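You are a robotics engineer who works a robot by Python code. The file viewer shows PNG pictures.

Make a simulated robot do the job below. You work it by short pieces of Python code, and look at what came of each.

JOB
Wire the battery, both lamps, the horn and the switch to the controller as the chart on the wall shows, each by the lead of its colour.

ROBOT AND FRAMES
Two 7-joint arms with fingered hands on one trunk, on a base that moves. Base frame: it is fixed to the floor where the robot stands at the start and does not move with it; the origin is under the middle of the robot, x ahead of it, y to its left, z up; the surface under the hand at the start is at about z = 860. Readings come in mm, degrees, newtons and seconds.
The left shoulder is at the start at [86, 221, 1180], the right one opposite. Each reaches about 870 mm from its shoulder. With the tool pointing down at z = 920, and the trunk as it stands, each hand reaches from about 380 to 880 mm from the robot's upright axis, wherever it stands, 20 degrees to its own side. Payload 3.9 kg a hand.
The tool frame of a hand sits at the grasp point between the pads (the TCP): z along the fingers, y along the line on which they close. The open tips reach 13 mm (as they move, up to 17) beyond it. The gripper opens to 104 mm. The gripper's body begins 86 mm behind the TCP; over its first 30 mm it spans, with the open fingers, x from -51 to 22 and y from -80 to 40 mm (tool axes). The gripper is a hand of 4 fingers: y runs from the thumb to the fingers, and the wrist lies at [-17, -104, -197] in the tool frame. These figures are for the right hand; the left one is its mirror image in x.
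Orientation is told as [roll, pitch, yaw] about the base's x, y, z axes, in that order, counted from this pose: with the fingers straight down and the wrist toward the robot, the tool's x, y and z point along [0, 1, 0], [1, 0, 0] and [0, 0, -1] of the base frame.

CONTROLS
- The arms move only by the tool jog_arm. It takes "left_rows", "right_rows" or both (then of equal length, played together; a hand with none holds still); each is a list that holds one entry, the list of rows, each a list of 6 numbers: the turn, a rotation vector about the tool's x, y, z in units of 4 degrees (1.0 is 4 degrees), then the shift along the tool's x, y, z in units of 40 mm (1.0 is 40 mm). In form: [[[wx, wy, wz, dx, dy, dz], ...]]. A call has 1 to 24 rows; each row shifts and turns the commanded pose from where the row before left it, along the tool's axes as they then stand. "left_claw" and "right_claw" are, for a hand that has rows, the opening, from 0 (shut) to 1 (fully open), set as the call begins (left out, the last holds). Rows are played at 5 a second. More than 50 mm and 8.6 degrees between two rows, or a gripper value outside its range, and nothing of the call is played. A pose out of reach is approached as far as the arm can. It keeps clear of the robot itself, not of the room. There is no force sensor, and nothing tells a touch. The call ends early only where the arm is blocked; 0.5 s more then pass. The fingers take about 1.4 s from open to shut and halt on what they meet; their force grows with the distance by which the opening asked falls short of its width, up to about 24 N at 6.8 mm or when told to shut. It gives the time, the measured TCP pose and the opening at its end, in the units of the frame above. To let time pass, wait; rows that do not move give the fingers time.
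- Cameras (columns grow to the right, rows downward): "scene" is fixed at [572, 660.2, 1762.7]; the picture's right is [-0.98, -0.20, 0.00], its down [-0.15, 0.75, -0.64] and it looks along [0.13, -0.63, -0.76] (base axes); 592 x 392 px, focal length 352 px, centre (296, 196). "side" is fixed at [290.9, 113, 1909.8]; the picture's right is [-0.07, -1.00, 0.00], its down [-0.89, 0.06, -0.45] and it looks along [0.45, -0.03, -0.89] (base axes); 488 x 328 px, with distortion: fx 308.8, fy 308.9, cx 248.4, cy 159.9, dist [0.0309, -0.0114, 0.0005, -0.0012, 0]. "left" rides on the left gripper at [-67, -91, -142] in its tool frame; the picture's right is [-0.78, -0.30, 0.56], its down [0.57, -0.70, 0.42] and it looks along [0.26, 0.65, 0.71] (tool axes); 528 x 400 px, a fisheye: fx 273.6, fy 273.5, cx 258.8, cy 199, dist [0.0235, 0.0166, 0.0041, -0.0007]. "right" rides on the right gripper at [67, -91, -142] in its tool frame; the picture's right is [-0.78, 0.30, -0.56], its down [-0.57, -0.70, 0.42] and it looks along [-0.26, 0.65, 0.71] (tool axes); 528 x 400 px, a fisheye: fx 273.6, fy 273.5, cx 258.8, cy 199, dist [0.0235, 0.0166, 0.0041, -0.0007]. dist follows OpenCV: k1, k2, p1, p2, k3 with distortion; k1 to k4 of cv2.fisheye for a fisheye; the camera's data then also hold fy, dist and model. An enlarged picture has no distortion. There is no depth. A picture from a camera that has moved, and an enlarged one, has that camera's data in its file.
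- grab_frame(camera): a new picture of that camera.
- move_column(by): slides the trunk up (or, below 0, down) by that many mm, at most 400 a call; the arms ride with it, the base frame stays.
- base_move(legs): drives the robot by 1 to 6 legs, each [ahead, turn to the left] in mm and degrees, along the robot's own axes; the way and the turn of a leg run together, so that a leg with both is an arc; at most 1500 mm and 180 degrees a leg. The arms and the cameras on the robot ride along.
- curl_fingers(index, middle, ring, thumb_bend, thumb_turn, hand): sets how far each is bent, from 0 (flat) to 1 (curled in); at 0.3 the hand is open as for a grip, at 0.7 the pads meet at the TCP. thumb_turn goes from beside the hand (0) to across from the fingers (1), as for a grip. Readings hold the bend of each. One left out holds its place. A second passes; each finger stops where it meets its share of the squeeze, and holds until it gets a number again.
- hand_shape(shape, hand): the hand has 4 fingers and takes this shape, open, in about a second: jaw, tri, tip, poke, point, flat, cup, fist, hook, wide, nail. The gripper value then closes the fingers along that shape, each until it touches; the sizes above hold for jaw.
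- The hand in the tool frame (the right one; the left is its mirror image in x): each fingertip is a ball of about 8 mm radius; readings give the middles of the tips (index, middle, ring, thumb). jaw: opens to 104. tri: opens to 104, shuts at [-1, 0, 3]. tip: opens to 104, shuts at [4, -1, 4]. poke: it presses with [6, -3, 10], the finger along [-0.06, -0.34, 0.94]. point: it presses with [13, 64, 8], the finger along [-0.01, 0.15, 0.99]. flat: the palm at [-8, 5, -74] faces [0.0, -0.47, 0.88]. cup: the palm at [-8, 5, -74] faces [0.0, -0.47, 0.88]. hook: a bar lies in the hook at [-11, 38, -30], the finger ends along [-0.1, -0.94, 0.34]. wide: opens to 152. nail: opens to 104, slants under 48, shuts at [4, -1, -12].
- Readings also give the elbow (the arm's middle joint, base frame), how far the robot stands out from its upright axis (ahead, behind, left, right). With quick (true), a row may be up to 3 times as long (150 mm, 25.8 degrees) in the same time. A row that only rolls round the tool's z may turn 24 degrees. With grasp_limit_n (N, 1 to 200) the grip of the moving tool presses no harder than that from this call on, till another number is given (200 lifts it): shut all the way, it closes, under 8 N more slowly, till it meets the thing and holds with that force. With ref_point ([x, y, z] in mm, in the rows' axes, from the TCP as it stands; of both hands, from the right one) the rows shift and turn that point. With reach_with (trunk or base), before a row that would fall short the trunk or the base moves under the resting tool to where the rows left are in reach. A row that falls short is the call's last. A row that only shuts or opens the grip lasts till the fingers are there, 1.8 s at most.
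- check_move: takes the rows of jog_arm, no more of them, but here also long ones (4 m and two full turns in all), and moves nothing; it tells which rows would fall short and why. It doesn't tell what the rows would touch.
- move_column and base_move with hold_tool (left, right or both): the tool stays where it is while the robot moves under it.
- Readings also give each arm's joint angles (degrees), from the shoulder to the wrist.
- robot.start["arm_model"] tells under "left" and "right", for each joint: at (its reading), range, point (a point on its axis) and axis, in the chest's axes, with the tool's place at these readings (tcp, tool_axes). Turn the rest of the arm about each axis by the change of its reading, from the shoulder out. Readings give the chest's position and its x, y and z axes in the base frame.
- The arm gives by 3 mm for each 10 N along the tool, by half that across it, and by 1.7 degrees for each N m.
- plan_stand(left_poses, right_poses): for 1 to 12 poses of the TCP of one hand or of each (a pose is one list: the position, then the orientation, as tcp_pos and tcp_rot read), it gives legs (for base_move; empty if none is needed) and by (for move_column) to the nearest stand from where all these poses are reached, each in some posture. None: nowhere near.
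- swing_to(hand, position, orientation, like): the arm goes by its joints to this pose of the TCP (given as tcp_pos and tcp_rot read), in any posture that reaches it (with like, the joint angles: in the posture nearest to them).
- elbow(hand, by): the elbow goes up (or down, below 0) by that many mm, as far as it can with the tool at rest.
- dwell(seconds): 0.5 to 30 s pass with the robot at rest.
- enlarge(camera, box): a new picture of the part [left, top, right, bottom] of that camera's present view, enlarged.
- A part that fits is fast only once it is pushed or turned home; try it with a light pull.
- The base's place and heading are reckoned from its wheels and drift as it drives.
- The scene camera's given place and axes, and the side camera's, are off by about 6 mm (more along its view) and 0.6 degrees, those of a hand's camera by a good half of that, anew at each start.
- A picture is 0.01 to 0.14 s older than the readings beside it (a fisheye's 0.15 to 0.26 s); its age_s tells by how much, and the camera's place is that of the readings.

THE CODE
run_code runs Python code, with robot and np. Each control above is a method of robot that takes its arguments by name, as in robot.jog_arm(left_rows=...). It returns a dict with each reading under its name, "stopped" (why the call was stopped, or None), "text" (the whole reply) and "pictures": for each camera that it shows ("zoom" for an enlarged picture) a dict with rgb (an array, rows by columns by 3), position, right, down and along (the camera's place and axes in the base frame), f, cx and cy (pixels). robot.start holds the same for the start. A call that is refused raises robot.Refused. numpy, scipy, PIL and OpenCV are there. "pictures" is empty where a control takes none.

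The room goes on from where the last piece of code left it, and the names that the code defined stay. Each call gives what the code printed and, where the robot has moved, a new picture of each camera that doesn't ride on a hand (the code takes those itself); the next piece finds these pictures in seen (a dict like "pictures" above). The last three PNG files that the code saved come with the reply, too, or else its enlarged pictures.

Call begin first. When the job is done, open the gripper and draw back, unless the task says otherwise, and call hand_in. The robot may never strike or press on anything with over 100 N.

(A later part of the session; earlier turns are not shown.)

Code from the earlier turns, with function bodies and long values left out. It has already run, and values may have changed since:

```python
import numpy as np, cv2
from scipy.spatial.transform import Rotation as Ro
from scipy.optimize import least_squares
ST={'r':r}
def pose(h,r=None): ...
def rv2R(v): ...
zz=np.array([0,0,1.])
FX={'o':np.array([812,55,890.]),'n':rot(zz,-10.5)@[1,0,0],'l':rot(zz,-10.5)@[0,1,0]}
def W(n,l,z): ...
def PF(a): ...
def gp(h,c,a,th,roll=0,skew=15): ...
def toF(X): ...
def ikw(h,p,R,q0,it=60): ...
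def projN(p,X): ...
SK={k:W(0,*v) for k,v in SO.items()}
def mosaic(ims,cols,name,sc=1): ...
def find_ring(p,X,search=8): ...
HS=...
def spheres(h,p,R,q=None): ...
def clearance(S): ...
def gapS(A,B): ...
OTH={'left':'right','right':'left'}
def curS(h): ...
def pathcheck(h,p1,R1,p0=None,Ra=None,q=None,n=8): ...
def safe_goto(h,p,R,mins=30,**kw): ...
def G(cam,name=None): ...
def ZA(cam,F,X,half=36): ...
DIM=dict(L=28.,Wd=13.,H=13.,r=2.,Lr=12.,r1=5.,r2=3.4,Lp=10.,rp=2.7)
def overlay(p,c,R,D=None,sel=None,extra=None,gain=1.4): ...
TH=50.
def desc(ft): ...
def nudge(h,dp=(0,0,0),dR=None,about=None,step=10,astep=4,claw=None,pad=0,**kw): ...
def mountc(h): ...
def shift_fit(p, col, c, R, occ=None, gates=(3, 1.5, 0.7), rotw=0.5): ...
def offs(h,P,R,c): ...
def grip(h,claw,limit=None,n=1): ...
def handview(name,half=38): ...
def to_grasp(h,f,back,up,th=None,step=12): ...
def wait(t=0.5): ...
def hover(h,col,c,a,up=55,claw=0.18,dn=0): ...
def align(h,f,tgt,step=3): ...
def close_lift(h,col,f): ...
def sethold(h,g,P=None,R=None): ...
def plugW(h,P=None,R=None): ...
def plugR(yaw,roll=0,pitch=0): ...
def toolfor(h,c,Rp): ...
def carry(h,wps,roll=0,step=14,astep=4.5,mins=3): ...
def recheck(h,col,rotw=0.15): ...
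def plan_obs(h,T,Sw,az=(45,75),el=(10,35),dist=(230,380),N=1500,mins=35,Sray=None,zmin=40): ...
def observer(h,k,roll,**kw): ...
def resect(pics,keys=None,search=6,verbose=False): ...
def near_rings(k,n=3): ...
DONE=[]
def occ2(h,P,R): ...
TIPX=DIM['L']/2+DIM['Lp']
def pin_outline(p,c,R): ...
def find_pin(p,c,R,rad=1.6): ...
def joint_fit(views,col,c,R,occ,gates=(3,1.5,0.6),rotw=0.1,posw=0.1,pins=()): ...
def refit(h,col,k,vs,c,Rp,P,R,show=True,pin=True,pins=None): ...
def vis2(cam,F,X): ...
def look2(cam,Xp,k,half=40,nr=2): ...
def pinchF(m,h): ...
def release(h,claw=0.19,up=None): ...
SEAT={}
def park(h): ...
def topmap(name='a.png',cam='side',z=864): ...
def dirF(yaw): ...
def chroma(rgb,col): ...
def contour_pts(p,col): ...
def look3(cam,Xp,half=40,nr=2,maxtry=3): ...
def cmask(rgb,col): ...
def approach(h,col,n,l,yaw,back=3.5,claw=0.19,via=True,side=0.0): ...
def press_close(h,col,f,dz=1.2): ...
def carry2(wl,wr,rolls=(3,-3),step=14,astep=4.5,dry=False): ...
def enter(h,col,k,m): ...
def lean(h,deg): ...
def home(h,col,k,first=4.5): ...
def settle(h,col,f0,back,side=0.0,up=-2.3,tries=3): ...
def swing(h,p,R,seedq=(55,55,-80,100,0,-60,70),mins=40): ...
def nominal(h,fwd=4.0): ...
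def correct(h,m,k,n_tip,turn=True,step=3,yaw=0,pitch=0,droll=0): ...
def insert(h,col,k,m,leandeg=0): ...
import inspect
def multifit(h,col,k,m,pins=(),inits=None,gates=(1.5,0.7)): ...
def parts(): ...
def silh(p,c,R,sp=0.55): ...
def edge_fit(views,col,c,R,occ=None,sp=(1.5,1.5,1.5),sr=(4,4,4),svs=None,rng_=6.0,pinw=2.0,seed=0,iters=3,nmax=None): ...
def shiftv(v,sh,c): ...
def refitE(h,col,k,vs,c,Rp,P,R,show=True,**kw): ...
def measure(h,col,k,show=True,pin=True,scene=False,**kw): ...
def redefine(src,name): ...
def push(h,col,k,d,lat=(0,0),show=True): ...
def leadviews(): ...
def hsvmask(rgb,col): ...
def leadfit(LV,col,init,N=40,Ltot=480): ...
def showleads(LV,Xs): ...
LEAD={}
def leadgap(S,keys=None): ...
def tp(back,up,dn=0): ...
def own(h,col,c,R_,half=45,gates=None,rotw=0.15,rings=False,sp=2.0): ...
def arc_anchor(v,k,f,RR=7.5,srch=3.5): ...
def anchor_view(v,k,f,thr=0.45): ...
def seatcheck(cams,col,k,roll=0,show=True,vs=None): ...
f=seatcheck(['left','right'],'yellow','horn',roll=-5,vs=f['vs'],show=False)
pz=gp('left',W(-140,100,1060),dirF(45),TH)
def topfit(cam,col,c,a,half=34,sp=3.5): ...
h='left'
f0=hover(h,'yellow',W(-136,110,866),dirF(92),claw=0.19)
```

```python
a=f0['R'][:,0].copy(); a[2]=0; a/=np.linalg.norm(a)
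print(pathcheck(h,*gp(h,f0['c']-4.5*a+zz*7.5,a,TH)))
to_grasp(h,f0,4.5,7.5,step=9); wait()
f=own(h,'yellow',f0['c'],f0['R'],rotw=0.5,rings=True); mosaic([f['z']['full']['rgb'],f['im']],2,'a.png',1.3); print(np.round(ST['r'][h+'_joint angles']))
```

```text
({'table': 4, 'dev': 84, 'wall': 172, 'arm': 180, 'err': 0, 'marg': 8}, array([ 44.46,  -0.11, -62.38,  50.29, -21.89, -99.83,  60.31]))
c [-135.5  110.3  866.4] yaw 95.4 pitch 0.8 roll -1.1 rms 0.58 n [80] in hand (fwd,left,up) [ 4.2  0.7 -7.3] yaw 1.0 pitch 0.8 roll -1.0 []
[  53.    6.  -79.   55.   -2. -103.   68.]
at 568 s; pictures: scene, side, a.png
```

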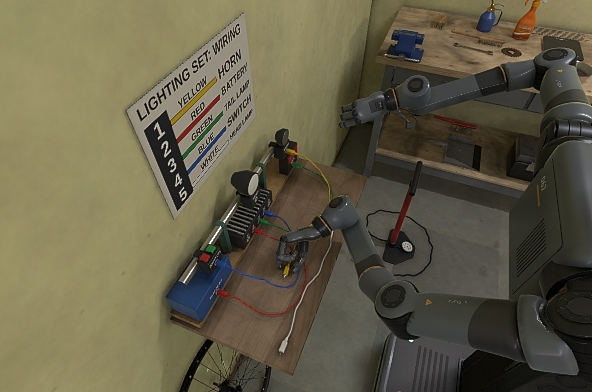

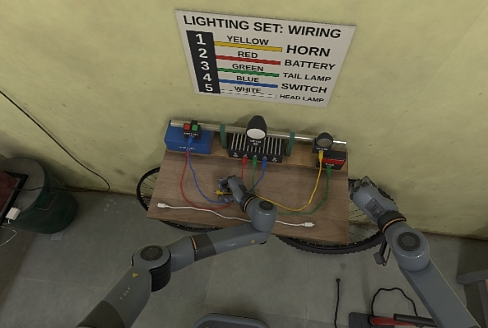

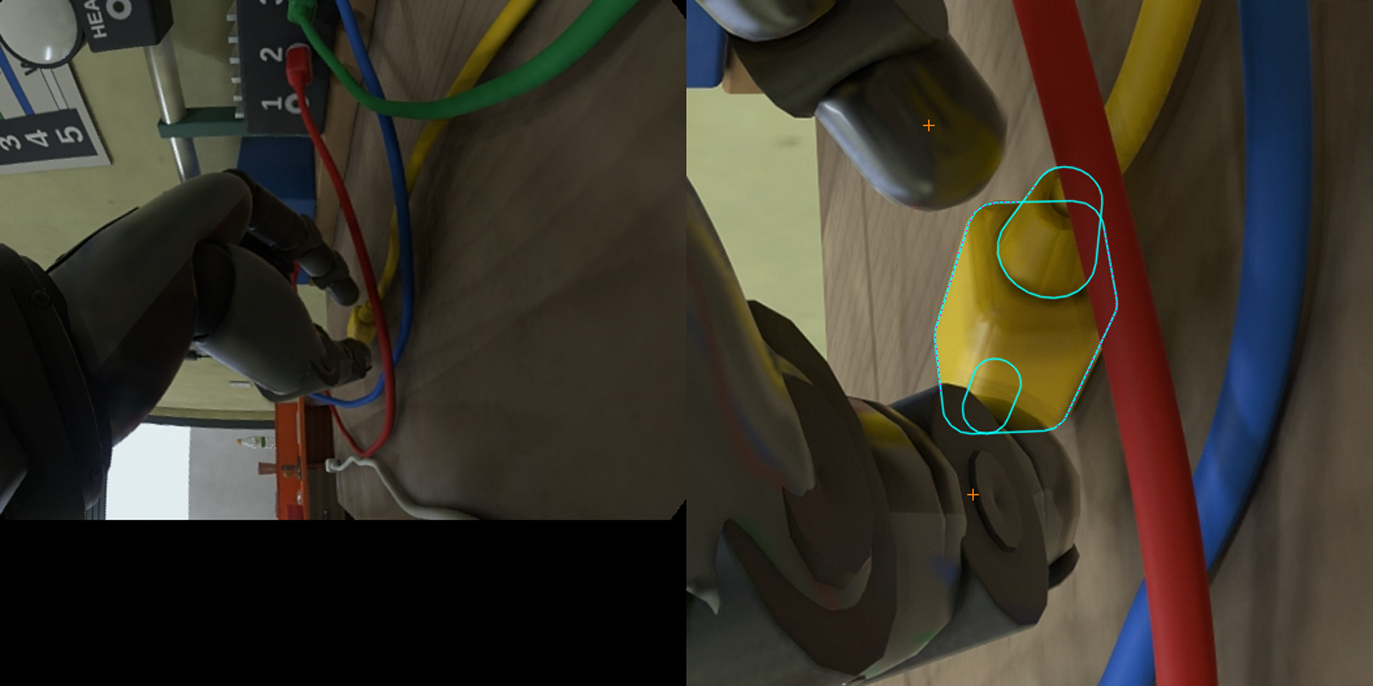

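```python
f=settle(h,'yellow',f,4.5); r=ST['r']; print(r[h+'_fingertips'][0],r[h+'_fingertips'][3],r[h+'_finger_gap'])
mosaic([f['im']],1,'a.png',1.3)
```

```text
c [-135.5  110.3  866.4] yaw 95.6 pitch 0.8 roll -1.6 rms 0.59 n [80] in hand (fwd,left,up) [ 4.1  0.7 -7.3] yaw 1.1 pitch 0.9 roll -1.5 []
c [-135.7  110.2  865. ] yaw 95.5 pitch 0.7 roll -1.3 rms 0.53 n [74] in hand (fwd,left,up) [ 4.6 -0.3 -2.7] yaw 1.1 pitch 0.8 roll -1.3 []
[-8.6, 16.9, 4.4] [1.2, -16.8, 2.4] 19.0
at 569 s; pictures: scene, side, a.png
```

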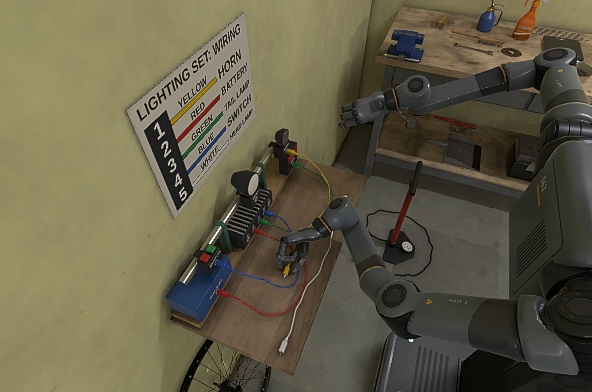

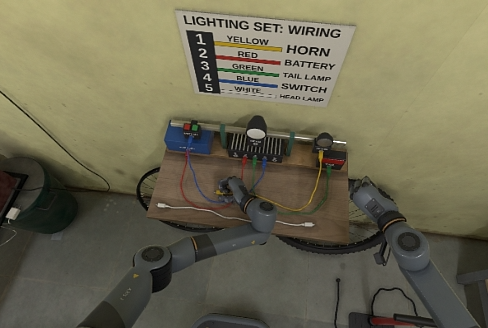

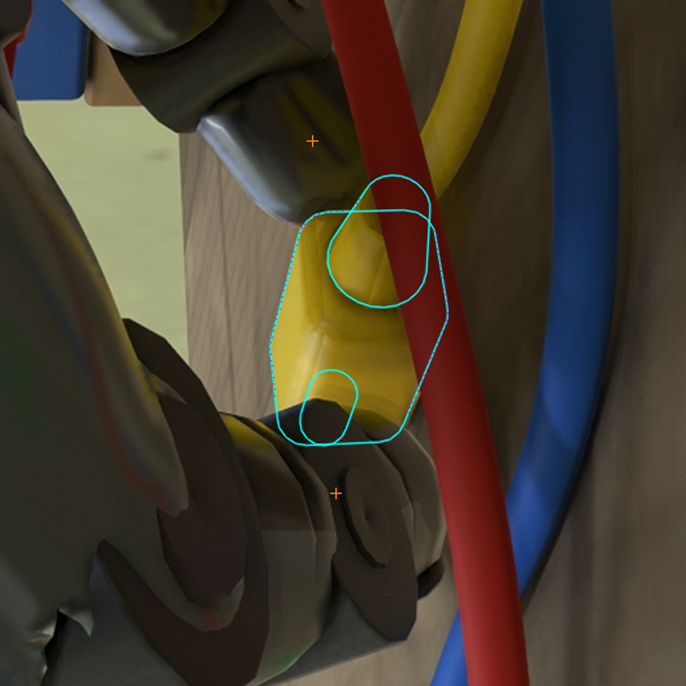

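```python
g=close_lift(h,'yellow',f); sethold(h,g)
```

```text
grip gap 6.8 [-8.6, 12.1, 5.2] [1.3, -11.9, 3.2] [0.66, 0.98, 1.0, 0.67, 1.0]
c [-136.8  110.7  874. ] yaw 95.8 pitch 2.3 roll -3.6 rms 0.69 n [64] in hand (fwd,left,up) [ 5.1  0.2 -2.6] yaw 1.4 pitch 2.4 roll -3.6 
grip gap 6.8 [-7.6, 10.5, 5.5] [1.8, -12.8, 3.7] [0.66, 0.98, 1.0, 0.67, 1.0]
grip gap 8.0 [-8.0, 9.1, 3.1] [2.6, -12.0, 1.6] [0.68, 1.0, 1.0, 0.67, 1.0]
c [-136.9  110.8  874.9] yaw 91.1 pitch 2.1 roll 4.9 rms 0.77 n [56] in hand (fwd,left,up) [ 5.2  0.5 -1.6] yaw -3.4 pitch 2.0 roll 4.9
at 575 s; pictures: scene, side, a.png
```

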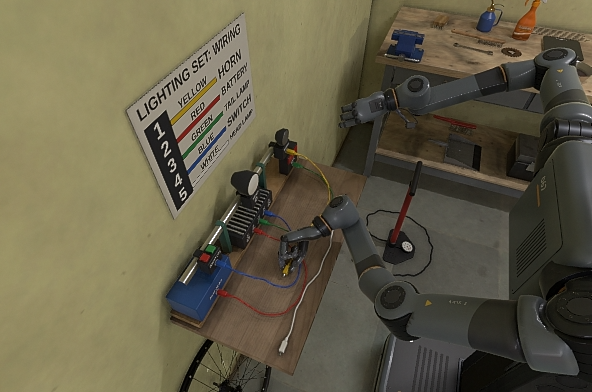

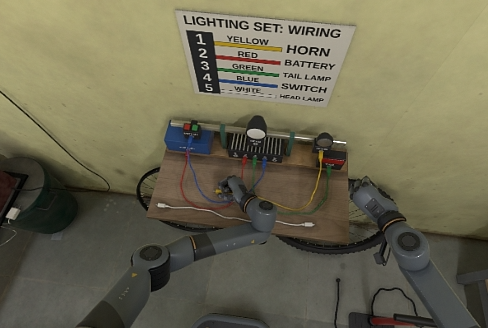

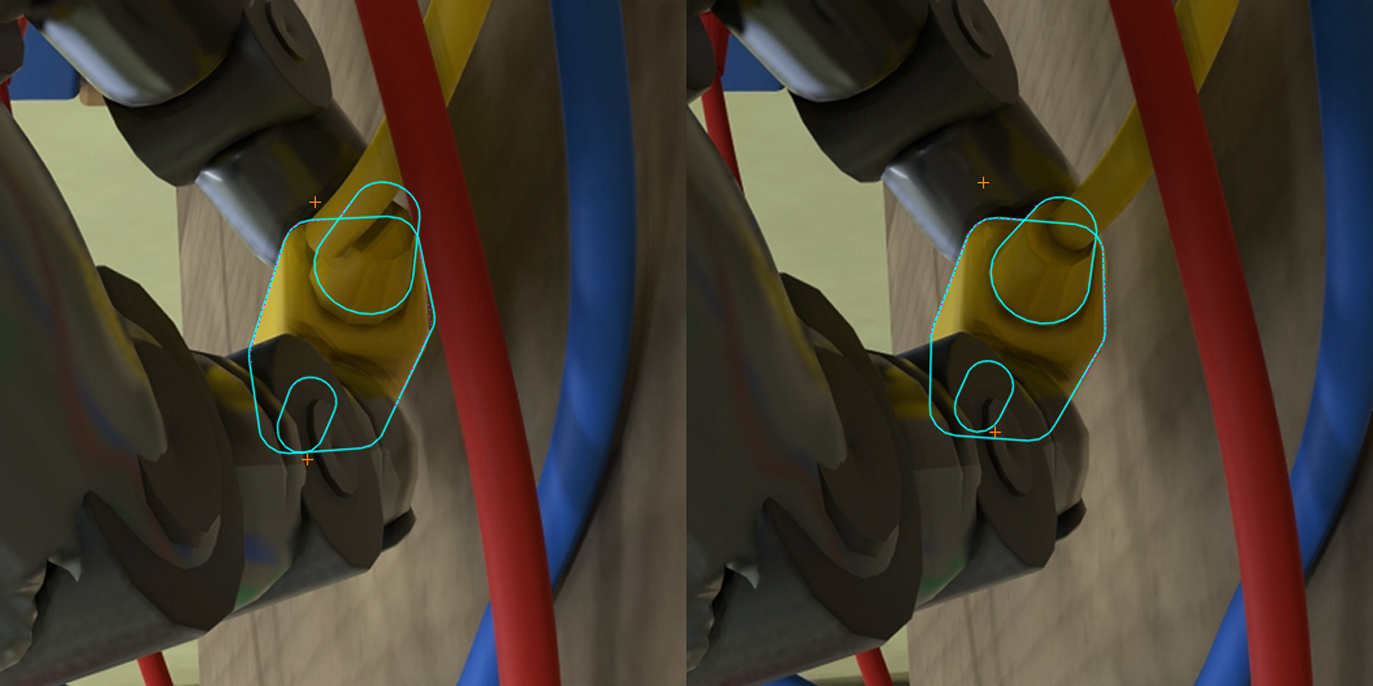

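```python
def pathlead(h,wps,roll,n=4):
    p0,Ra=pose(h); q=np.array(ST['r'][h+'_joint angles'])
    for w in wps:
        p1,R1=toolfor(h,W(*w[:3]),plugR(w[3],roll)); rv=Ro.from_matrix(Ra.T@R1).as_rotvec(); worst={}
        for t in np.linspace(0,1,n+1)[1:]:
            p=p0+t*(p1-p0); R=Ra@rv2R(rv*t); q,e,mg,_=ikw(h,p,R,q,it=14); S=spheres(h,p,R,q)
            for k,v in {**leadgap(S),**clearance(S),'arm':gapS(S,curS(OTH[h])),'marg':mg,'-err':-e}.items(): worst[k]=round(min(worst.get(k,1e9),float(v)))
        print(w,worst,q.round()); p0,Ra=p1,R1
wps=[(-125,108,897,85),(-90,95,905,45),(-62,80,904,10),(-55,73,903,0)]
pathlead(h,wps+[(-13.4,72,902,0)],4)
```

```text
(-125, 108, 897, 85) {'red': 15, 'green': 34, 'blue': 12, 'table': 12, 'dev': 78, 'wall': 166, 'arm': 190, 'marg': 12, '-err': 0} [  48.    9.  -71.   64.  -12. -100.   61.]
(-90, 95, 905, 45) {'red': 24, 'green': 53, 'blue': 35, 'table': 31, 'dev': 64, 'wall': 152, 'arm': 210, 'marg': 21, '-err': 0} [ 43.  31. -73.  87. -19. -67.  47.]
(-62, 80, 904, 10) {'red': 10, 'green': 43, 'blue': 55, 'table': 36, 'dev': 51, 'wall': 139, 'arm': 308, 'marg': 55, '-err': 0} [ 45.  44. -74.  85. -23. -21.  44.]
(-55, 73, 903, 0) {'red': 4, 'green': 37, 'blue': 42, 'table': 35, 'dev': 47, 'wall': 135, 'arm': 336, 'marg': 61, '-err': 0} [ 45.  43. -71.  79. -26.  -6.  42.]
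(-13.4, 72, 902, 0) {'red': 2, 'green': 32, 'blue': 27, 'table': 34, 'dev': 6, 'wall': 94, 'arm': 339, 'marg': 60, '-err': 0} [ 48.  37. -70.  67. -24.  -0.  40.]
at 575 s; pictures: none, as the robot has not moved
```

```python
carry(h,wps,roll=4,step=10); wait()
ob=observer('left','1',4,mins=35)
LEAD['yel']=np.array([(-37,-220,1005),(-70,-220,990),(-120,-212,945),(-165,-185,900),(-175,-140,875),(-150,-70,863),(-120,0,865),(-90,50,885),(-60,72,900)],float)
print(pathcheck('right',*ob), leadgap(spheres('right',*ob)))
topmap()
```

```text
carried [-56.4  73.6 904.2] q [ 47.  44. -73.  77. -42.  -5.  61.] gap 5.3
obs right [-76. -32. 997.] [-42. -40. 104.] az,el,D 60 15 317 {'table': 101, 'dev': 42, 'wall': 130, 'arm': 45, 'err': 0, 'marg': 37} [ 49.  37. -58.  48. -17.  65.  38.]
({'table': 101, 'dev': 42, 'wall': 130, 'arm': 45, 'err': 0, 'marg': 35}, array([ 48.3 ,  36.3 , -56.7 ,  47.99, -17.58,  65.19,  38.27])) {'red': 107, 'green': 83, 'blue': 73, 'yel': 12}
at 580 s; pictures: scene, side, a.png
```

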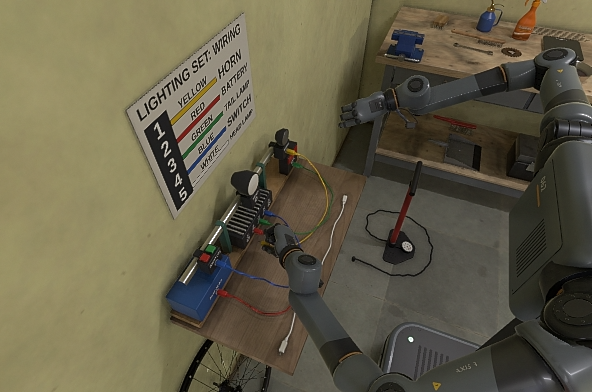

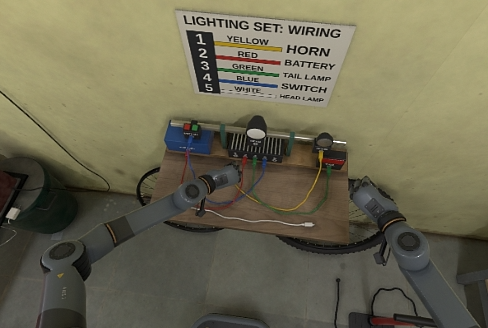

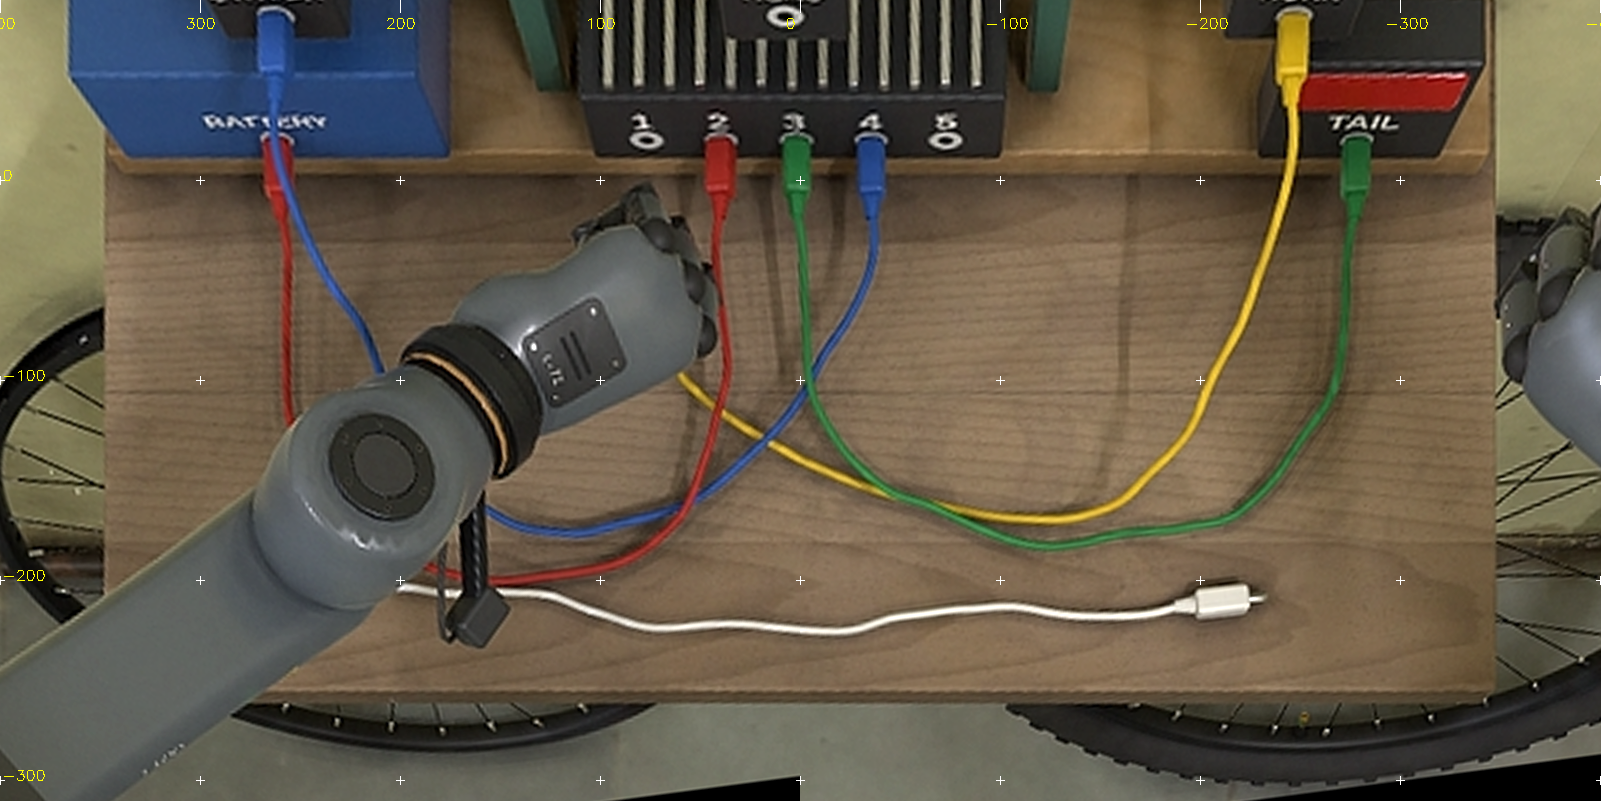

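```python
def leadpath(h,p1,R1,p0=None,Ra=None,n=10):
    if p0 is None: p0,Ra=pose(h)
    q=np.array(ST['r'][h+'_joint angles']); rv=Ro.from_matrix(Ra.T@R1).as_rotvec(); worst={}
    for t in np.linspace(0,1,n+1)[1:]:
        p=p0+t*(p1-p0); R=Ra@rv2R(rv*t); q,e,mg,_=ikw(h,p,R,q,it=14)
        for k,v in leadgap(spheres(h,p,R,q)).items(): worst[k]=min(worst.get(k,1e9),v)
    return worst
LEAD['yel']=np.array([(-37,-220,1005),(-70,-218,990),(-110,-200,955),(-150,-180,915),(-175,-140,882),(-165,-70,865),(-135,10,865),(-100,60,885),(-60,72,900)],float)
ob=observer('left','1',4,mins=35,el=(25,36),az=(55,70))
print(pathcheck('right',*ob), leadpath('right',*ob))
```

```text
obs right [ -67.   48. 1068.] [-57. -21. 117.] az,el,D 57 34 277 {'table': 172, 'dev': 42, 'wall': 127, 'arm': 48, 'err': 0, 'marg': 35} [ 56.  37. -59.  58. -27.  54.  32.]
({'table': 172, 'dev': 42, 'wall': 127, 'arm': 48, 'err': 0, 'marg': 34}, array([ 56.2 ,  36.64, -57.85,  58.24, -27.49,  54.56,  32.06])) {'red': 147, 'green': 149, 'blue': 153, 'yel': 85}
at 580 s; pictures: none, as the robot has not moved
```

```python
safe_goto('right',*ob,mins=30); wait()
m=measure('left','yellow','1')
```

```text
right err [ 1.7 -0.1 -2.6] 0.22 q [ 55.  36. -56.  58. -30.  55.  32.] elbow [ 347. -154. 1149.]
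c [-55.7  71.  904.8] yaw 2.7 pitch 3.2 roll 3.9 rms 0.80 n [59, 66] 
    in hand (fwd,left,up) [ 4.3  0.3 -1.5] yaw -1.4 pitch 5.4 roll 5.2 
    TIP-socket (n,l,z) [-33.19   0.07   3.99] rings [[], ['1', 'head']] shifts [[-1.0, 0.7], [-0.0, -0.0]]
at 585 s; pictures: scene, side, a.png
```

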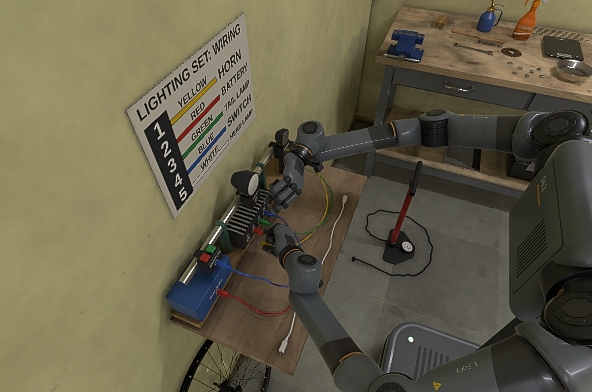

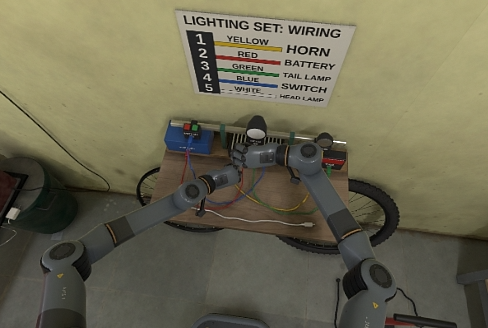

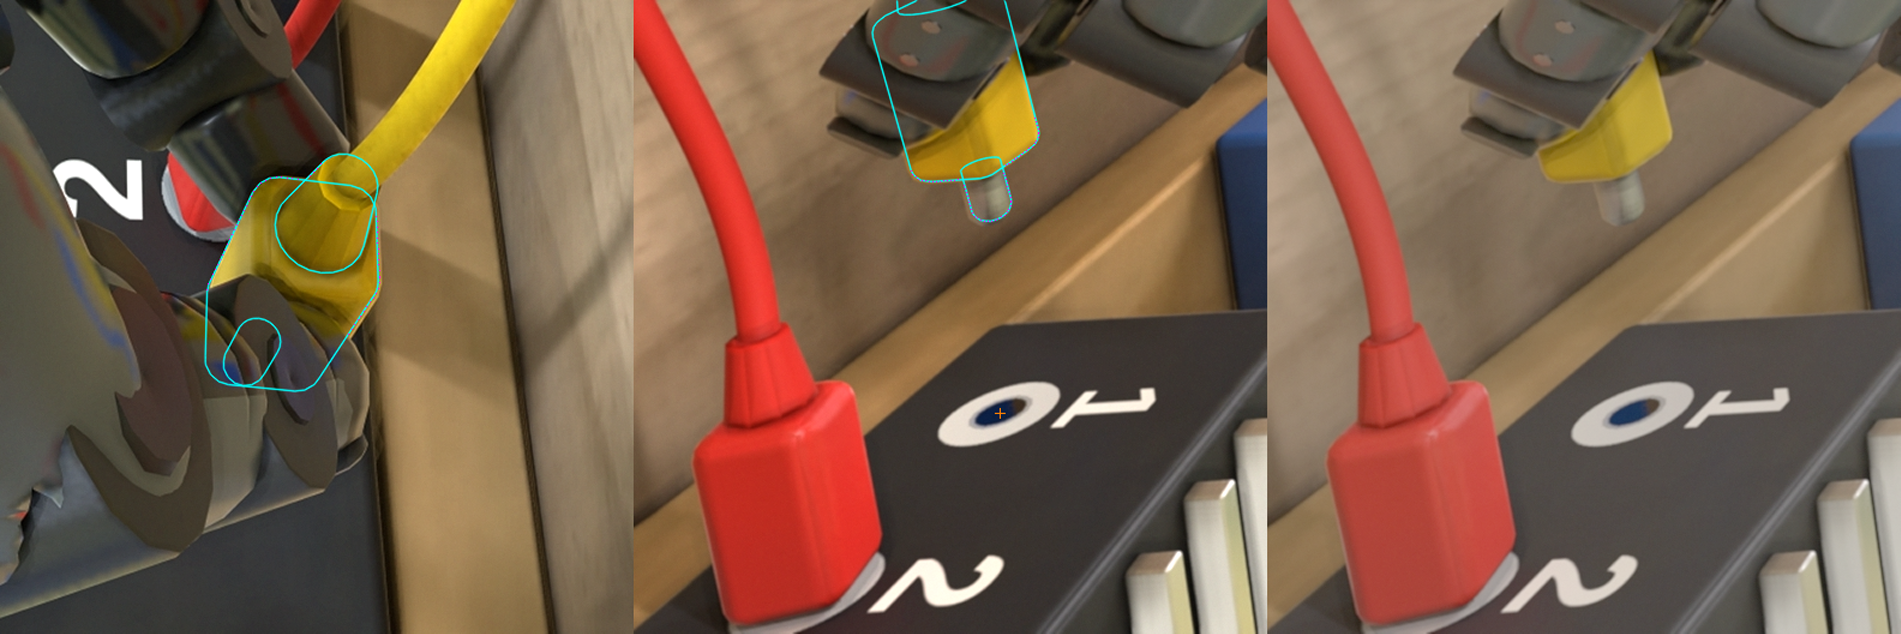

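```python
correct('left',m,'1',-18,pitch=0.5,yaw=0); wait(); m=measure('left','yellow','1',show=False)
correct('left',m,'1',-7,step=2,pitch=0.5,yaw=0); wait(); m=measure('left','yellow','1')
```

```text
c [-40.9  71.6 901.9] yaw 0.6 pitch 1.3 roll 3.6 rms 0.78 n [57, 67] 
    in hand (fwd,left,up) [ 6.  -0.6 -1.9] yaw -0.7 pitch 6.1 roll 4.7 
    TIP-socket (n,l,z) [-18.34  -0.17   0.36] rings [[], ['1', 'head']] shifts [[-0.7, 0.8], [-0.0, 0.0]]
c [-28.5  73.2 901.3] yaw -4.1 pitch -1.3 roll 2.2 rms 0.78 n [59, 68] 
    in hand (fwd,left,up) [ 4.6 -0.4 -1.7] yaw -4.8 pitch 4.0 roll 3.9 
    TIP-socket (n,l,z) [-5.94 -0.38 -1.23] rings [[], ['1', 'head']] shifts [[0.0, -0.5], [0.0, 0.0]]
at 589 s; pictures: scene, side, a.png
```

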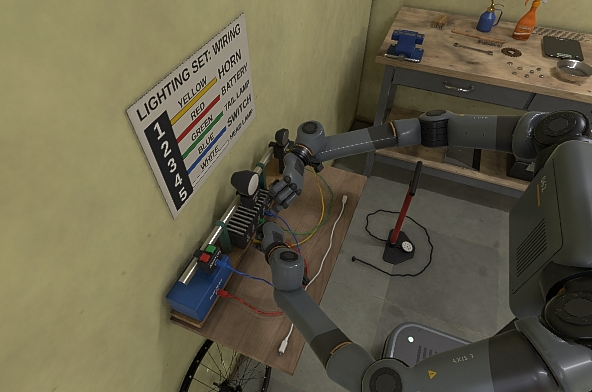

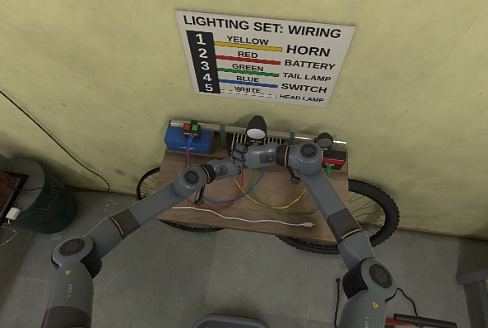

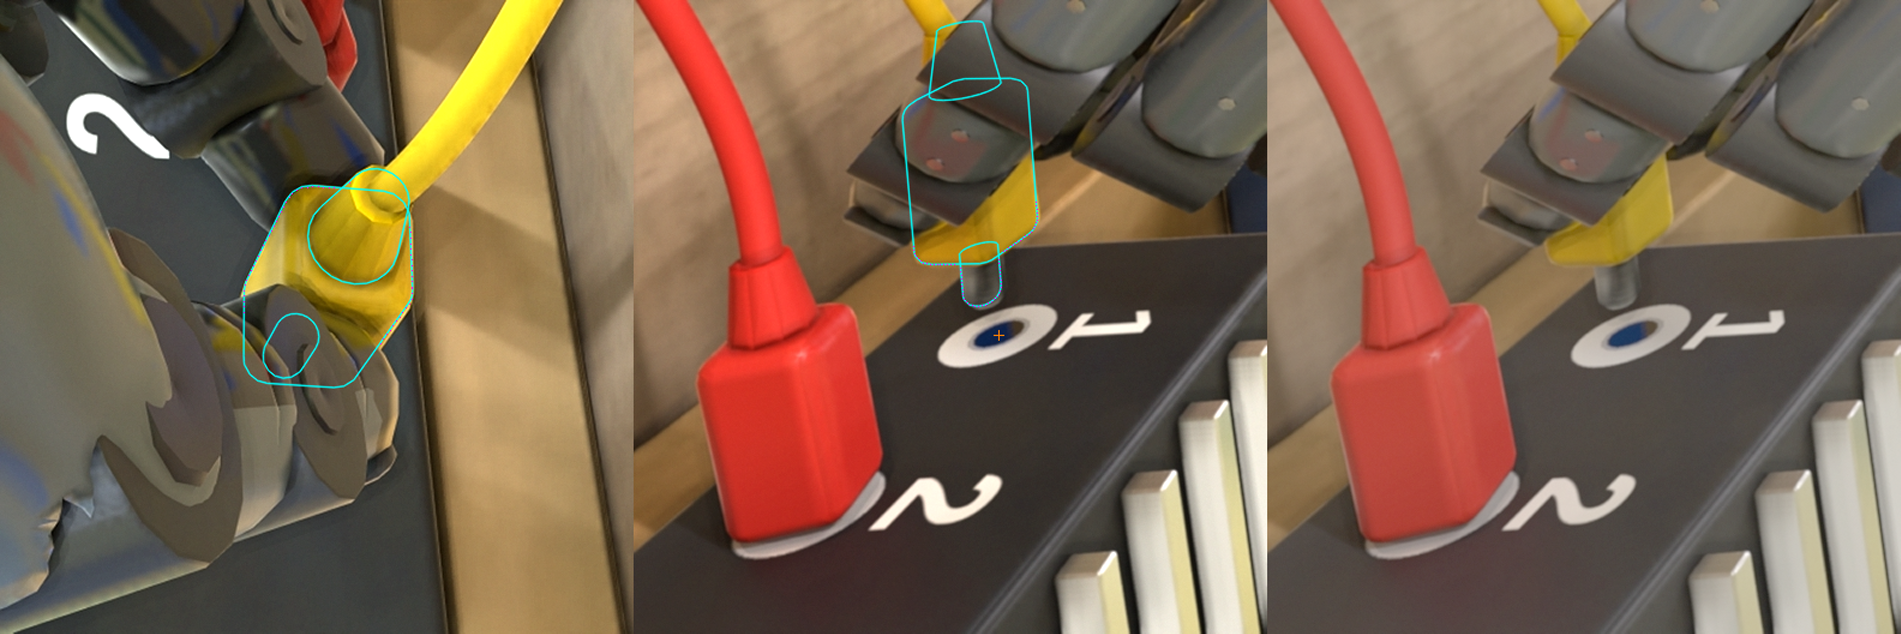

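```python
def resect(pics,keys=None,search=6,verbose=False):
    ob=[]
    for p in pics:
        H_,W_=p['rgb'].shape[:2]
        for k in (keys or SK):
            if (SK[k]-p['position'])@p['along']<30: continue
            uv=projN(p,SK[k]+np.array([[0,0,0],9*zz,-9*zz,9*FX['l'],-9*FX['l']]))
            if uv.min()<0 or uv[:,0].max()>W_ or uv[:,1].max()>H_: continue
            if k in DONE:
                if k in NOARC: continue
                fs=SEAT.get(k) or dict(c=SK[k]-FX['n']*13.4,R=plugR(0,0))
                d,g,pts=arc_anchor(p,k,fs,7.6)
                if verbose: print('arc',k,d.round(2),round(g,2),len(pts))
                if g>0.6 and len(pts)>25:
                    d=SK[k]+d[0]*p['right']+d[1]*p['down']-p['position']; ob.append((k,d/np.linalg.norm(d),0.25))
                continue
            Y,s,_=find_ring(p,SK[k],search)
            if s>0.9: d=Y-p['position']; ob.append((k,d/np.linalg.norm(d),0.1))
    C=pics[0]['position']
    if not ob: return pics,[]
    def f(x):
        R=rv2R(np.radians(x[3:])); return np.concatenate([np.cross(SK[k]-C-x[:3],R@d)/s for k,d,s in ob]+[x[:3]/0.6,x[3:]/0.12])
    x=least_squares(f,np.zeros(6)).x; R=rv2R(np.radians(x[3:])); out=[]
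    for p in pics:
        q=dict(p); q['position']=p['position']+x[:3]
        for k in ('right','down','along'): q[k]=R@p[k]
        out.append(q)
    if verbose: print('resect',[o[0] for o in ob],x.round(2),f(x)[:-6].round(1))
    return out,[o[0] for o in ob]
NOARC=set()
def near_rings(k,n=3): return sorted([j for j in SK if j!=k],key=lambda j:np.linalg.norm(SK[j]-SK[k])+(120 if j in DONE else 0))[:n]
F=G('left'); print([j for j in SK if vis2('left',F,SK[j])])
ps=[ZA('left',F,SK[j],40) for j in ('3','4') if vis2('left',F,SK[j])]
o,ks=resect(ps,verbose=True)
mosaic([F['rgb']]+[p['rgb'] for p in ps],3,'a.png',1.1)
```

```text
['3', '4', '5', 'horn', 'tail']
arc 3 [0.66 1.94] 0.35 72
arc 4 [0.66 2.02] 0.55 60
arc 3 [0.66 2.02] 0.35 72
arc 4 [0.66 2.02] 0.54 60
at 589 s; pictures: a.png
```

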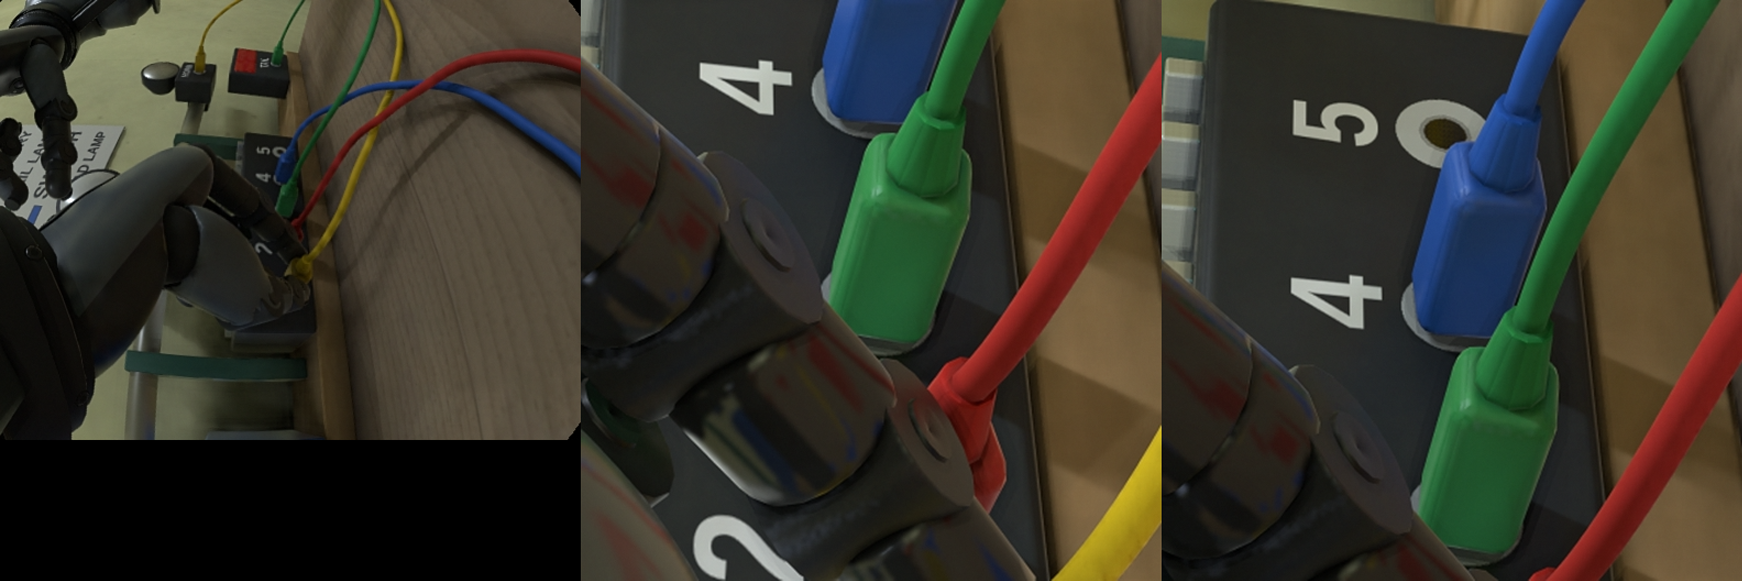

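```python
redefine(inspect.getsource(resect).replace('g>0.6 and','g>0.45 and'),'resect')
m=measure('left','yellow','1')
```

```text
c [-29.5  71.6 902.2] yaw -3.7 pitch -0.6 roll 3.4 rms 0.76 n [59, 67] 
    in hand (fwd,left,up) [ 4.3 -0.  -1.5] yaw -4.3 pitch 4.6 roll 5.0 
    TIP-socket (n,l,z) [-6.96 -1.84 -0.07] rings [['4', 'horn'], ['1', '2']] shifts [[0.1, -0.1], [0.1, 0.0]]
at 589 s; pictures: a.png
```

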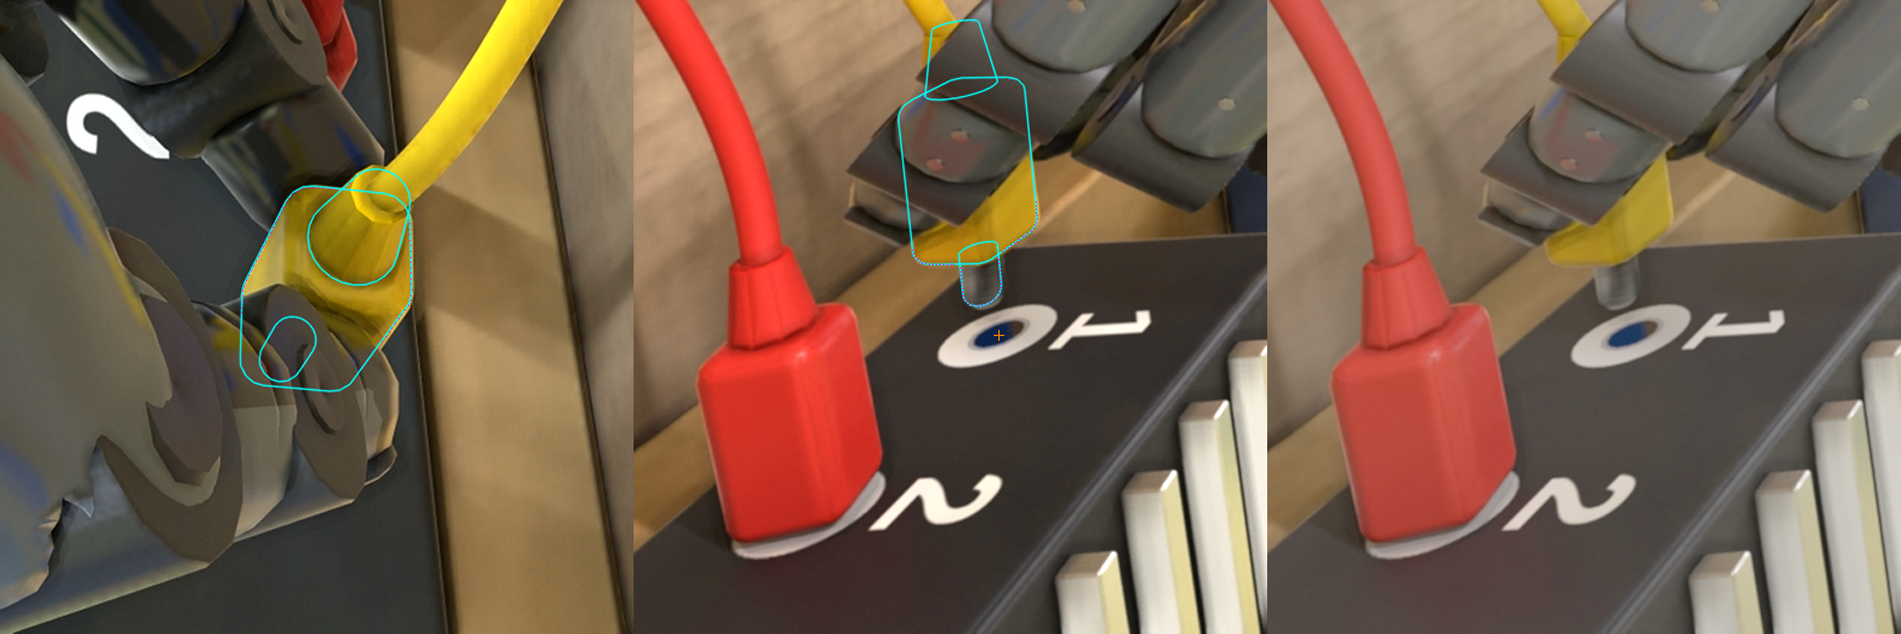

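```python
correct('left',m,'1',-5,step=2,pitch=0.5,yaw=-0.5); wait(); m=measure('left','yellow','1')
```

```text
c [-27.6  72.7 901.6] yaw -0.8 pitch 0.8 roll 3.1 rms 0.68 n [60, 66] 
    in hand (fwd,left,up) [ 5.  -0.5 -1.7] yaw -4.2 pitch 5.2 roll 4.5 
    TIP-socket (n,l,z) [-5.01  0.41 -0.15] rings [['3', '4'], ['1', '2']] shifts [[0.1, -0.1], [0.1, 0.1]]
at 591 s; pictures: scene, side, a.png
```

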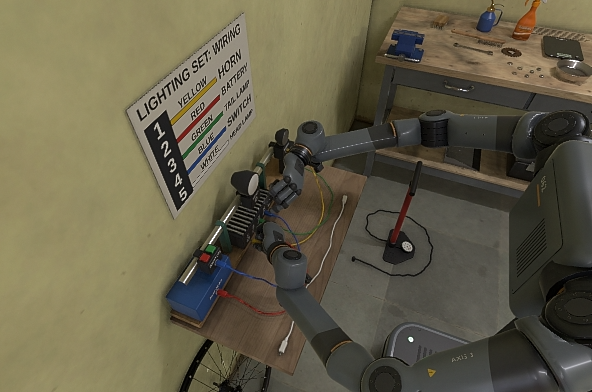

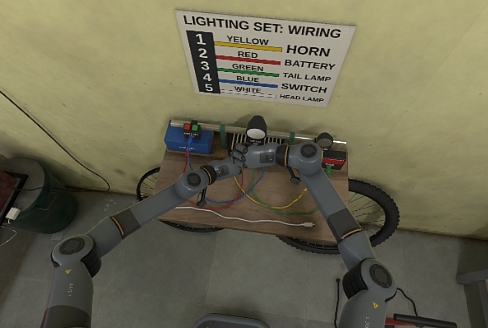

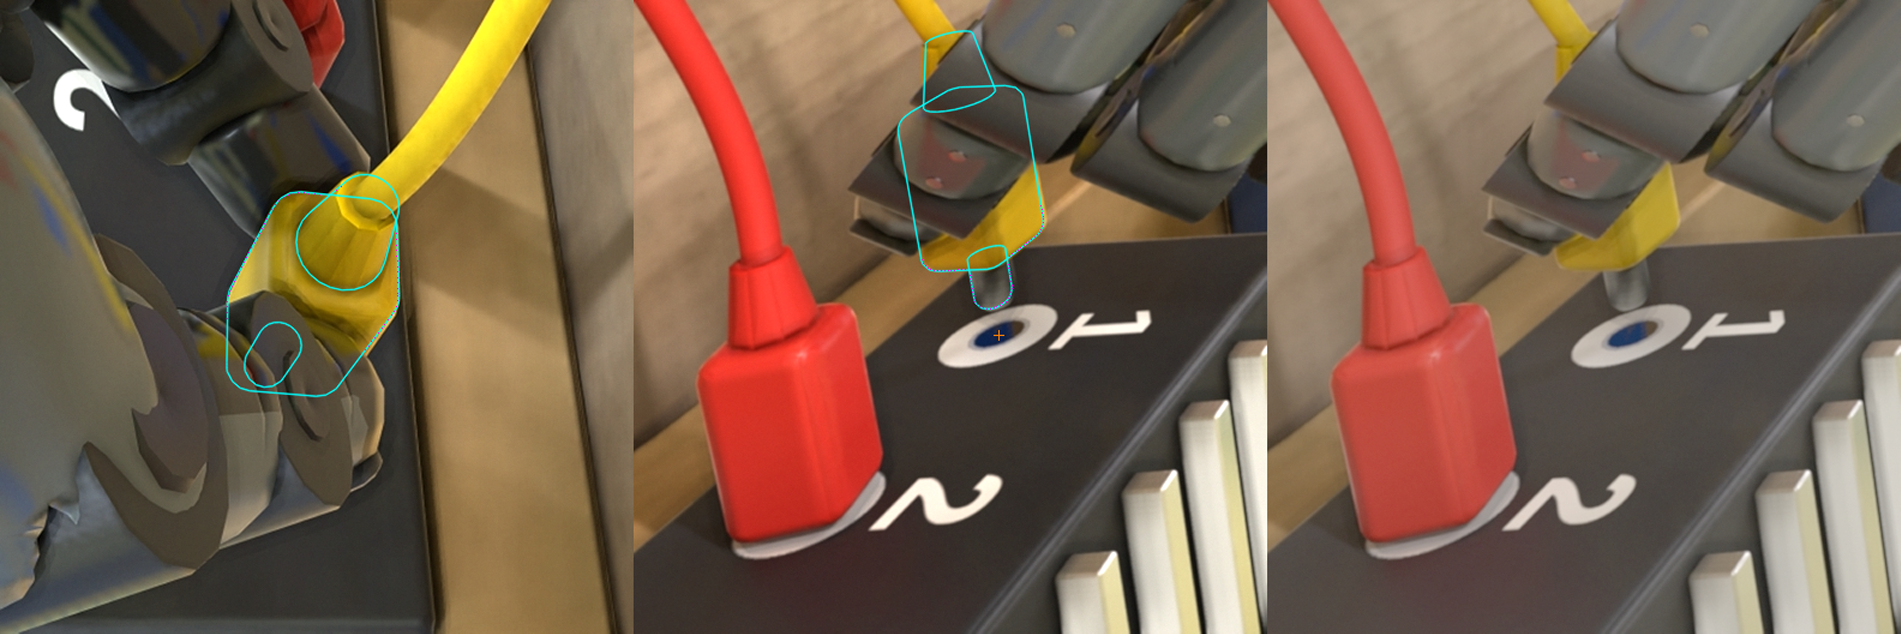

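```python
m=insert('left','yellow','1',m,leandeg=0)
```

```text
c [-20.8  72.2 902.2] yaw -0.3 pitch 0.2 roll 6.1 rms 0.77 n [58, 50] 
    in hand (fwd,left,up) [ 4.6  0.2 -1. ] yaw -3.7 pitch 4.8 roll 7.3 
    TIP-socket (n,l,z) [1.84 0.1  0.25] rings [['3', '4'], ['2', 'head']] shifts [[0.1, -0.1], [0.1, 0.1]]
pinch [-25.27  71.82 903.6 ]
c [-18.6  71.7 902.3] yaw 0.3 pitch -0.6 roll 4.3 rms 0.78 n [58, 31] 
    in hand (fwd,left,up) [ 3.7  0.2 -1.7] yaw -3.0 pitch 4.1 roll 5.4 
    TIP-socket (n,l,z) [ 3.98 -0.21  0.03] rings [['3', '4'], ['2', 'head']] shifts [[-0.1, 0.0], [-0.1, -0.0]]
6 pinch [-22.16  71.36 904.31] [-7.3, 9.2, 3.6] [1.1, -10.8, 2.4]
c [-14.1  71.  902.4] yaw 2.6 pitch -0.9 roll 2.5 rms 0.77 n [58, 25] 
    in hand (fwd,left,up) [ 2.6  0.7 -1.7] yaw -0.5 pitch 3.8 roll 3.6 
    TIP-socket (n,l,z) [ 8.45 -0.01 -0.01] rings [['3', '4'], ['2', 'head']] shifts [[0.1, -0.1], [0.1, 0.1]]
4.5 pinch [-16.58  70.15 904.34] [-7.3, 9.2, 3.6] [0.0, -11.4, 2.6]
c [-13.7  71.4 902.2] yaw 1.6 pitch -0.0 roll 3.1 rms 0.77 n [60, 30] 
    in hand (fwd,left,up) [ 1.8  1.4 -1.4] yaw -1.5 pitch 4.8 roll 4.3 
    TIP-socket (n,l,z) [ 8.86 -0.    0.14] rings [['3', '4'], ['2', 'head']] shifts [[0.0, -0.0], [0.0, 0.0]]
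2.5 pinch [-15.37  69.95 903.76] [-7.3, 9.2, 3.6] [0.5, -10.7, 1.6]
c [-13.9  72.4 902. ] yaw -0.5 pitch 1.1 roll 4.4 rms 0.69 n [55, 37] 
    in hand (fwd,left,up) [ 5.7 -0.6 -1.3] yaw -4.1 pitch 5.6 roll 5.6 
    TIP-socket (n,l,z) [8.69 0.18 0.38] rings [['3', '4'], ['2', 'head']] shifts [[0.1, -0.1], [0.2, 0.1]]
-10 pinch [-19.47  72.69 903.69] [-8.0, 10.7, 3.9] [1.1, -10.8, 1.7]
c [-13.7  71.8 902.2] yaw 0.3 pitch 0.1 roll 1.8 rms 0.69 n [55, 12] 
    in hand (fwd,left,up) [ 3.6  0.3 -2. ] yaw -3.2 pitch 4.8 roll 3.1 
    TIP-socket (n,l,z) [ 8.92 -0.12  0.22] rings [['3', '4'], ['2', 'head']] shifts [[0.0, -0.1], [0.1, 0.0]]
8 pinch [-17.04  71.28 904.52] [-8.2, 9.8, 4.2] [0.3, -11.9, 3.1]
at 603 s; pictures: scene, side, a.png
```

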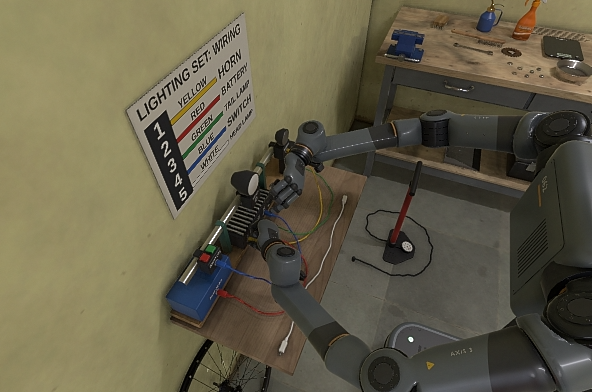

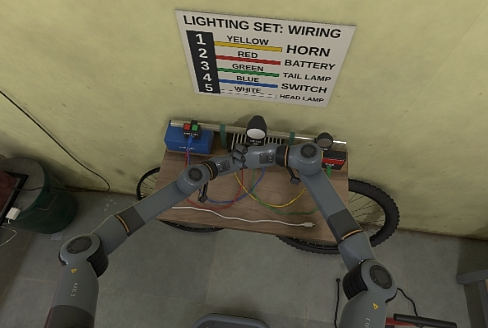

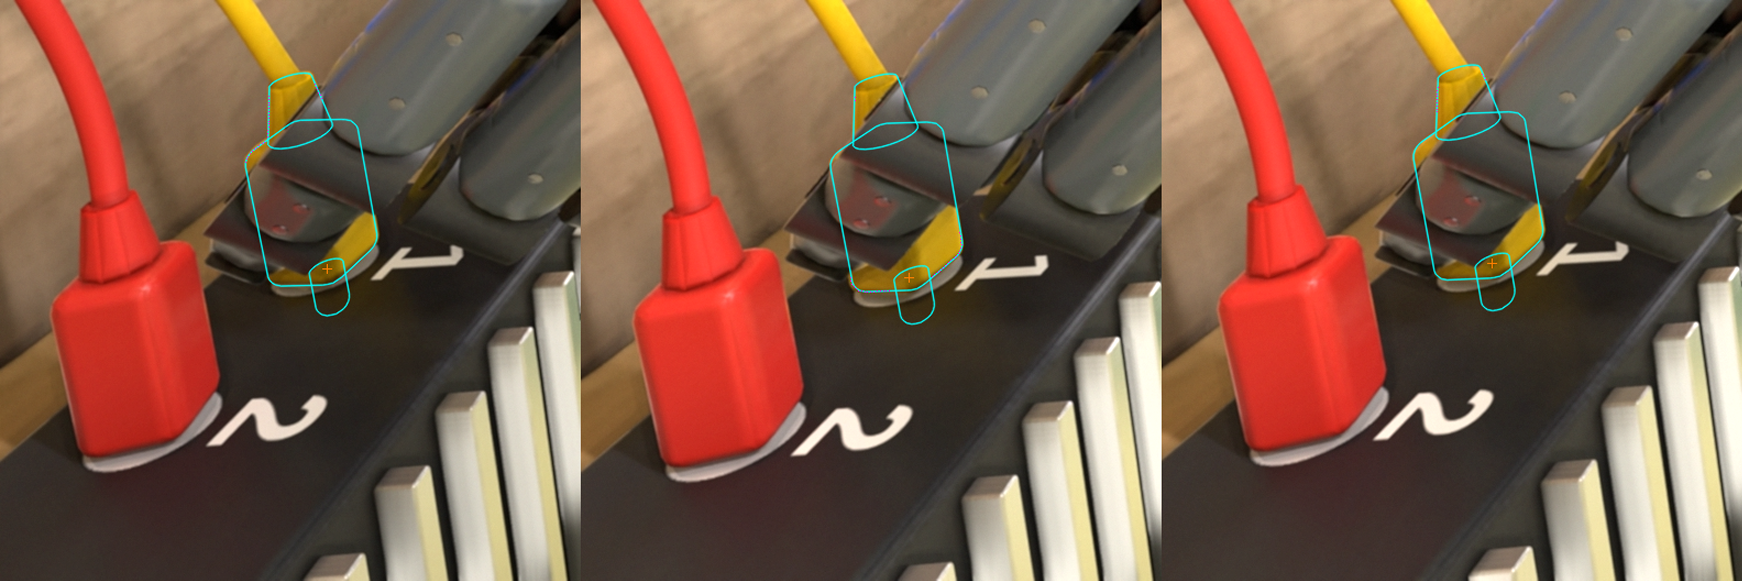

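```python
nudge('right',zz*35-FX['l']*25,step=15)
nudge('left',-FX['n']*4.5,step=2); release('left',claw=0.16); DONE.append('1')
print(gapS(curS('left'),curS('right')))
f=seatcheck(['left','right'],'yellow','1',roll=3)
```

```text
grip gap 16.6 [-7.9, 15.5, 4.5] [0.5, -17.2, 3.1] [0.64, 0.93, 0.95, 0.63, 1.0]
42.052446410869834
1 yellow c [-13.8  72.1 902.3] yaw 0.4 pitch -0.4 roll 4.7 rms 0.86 n [104, 153] TIP [8.83 0.28 0.08] [['1', '4', '5'], ['1', '2']] [[0.0, 0.0], [0.0, 0.1]]
at 610 s; pictures: scene, side, a.png
```

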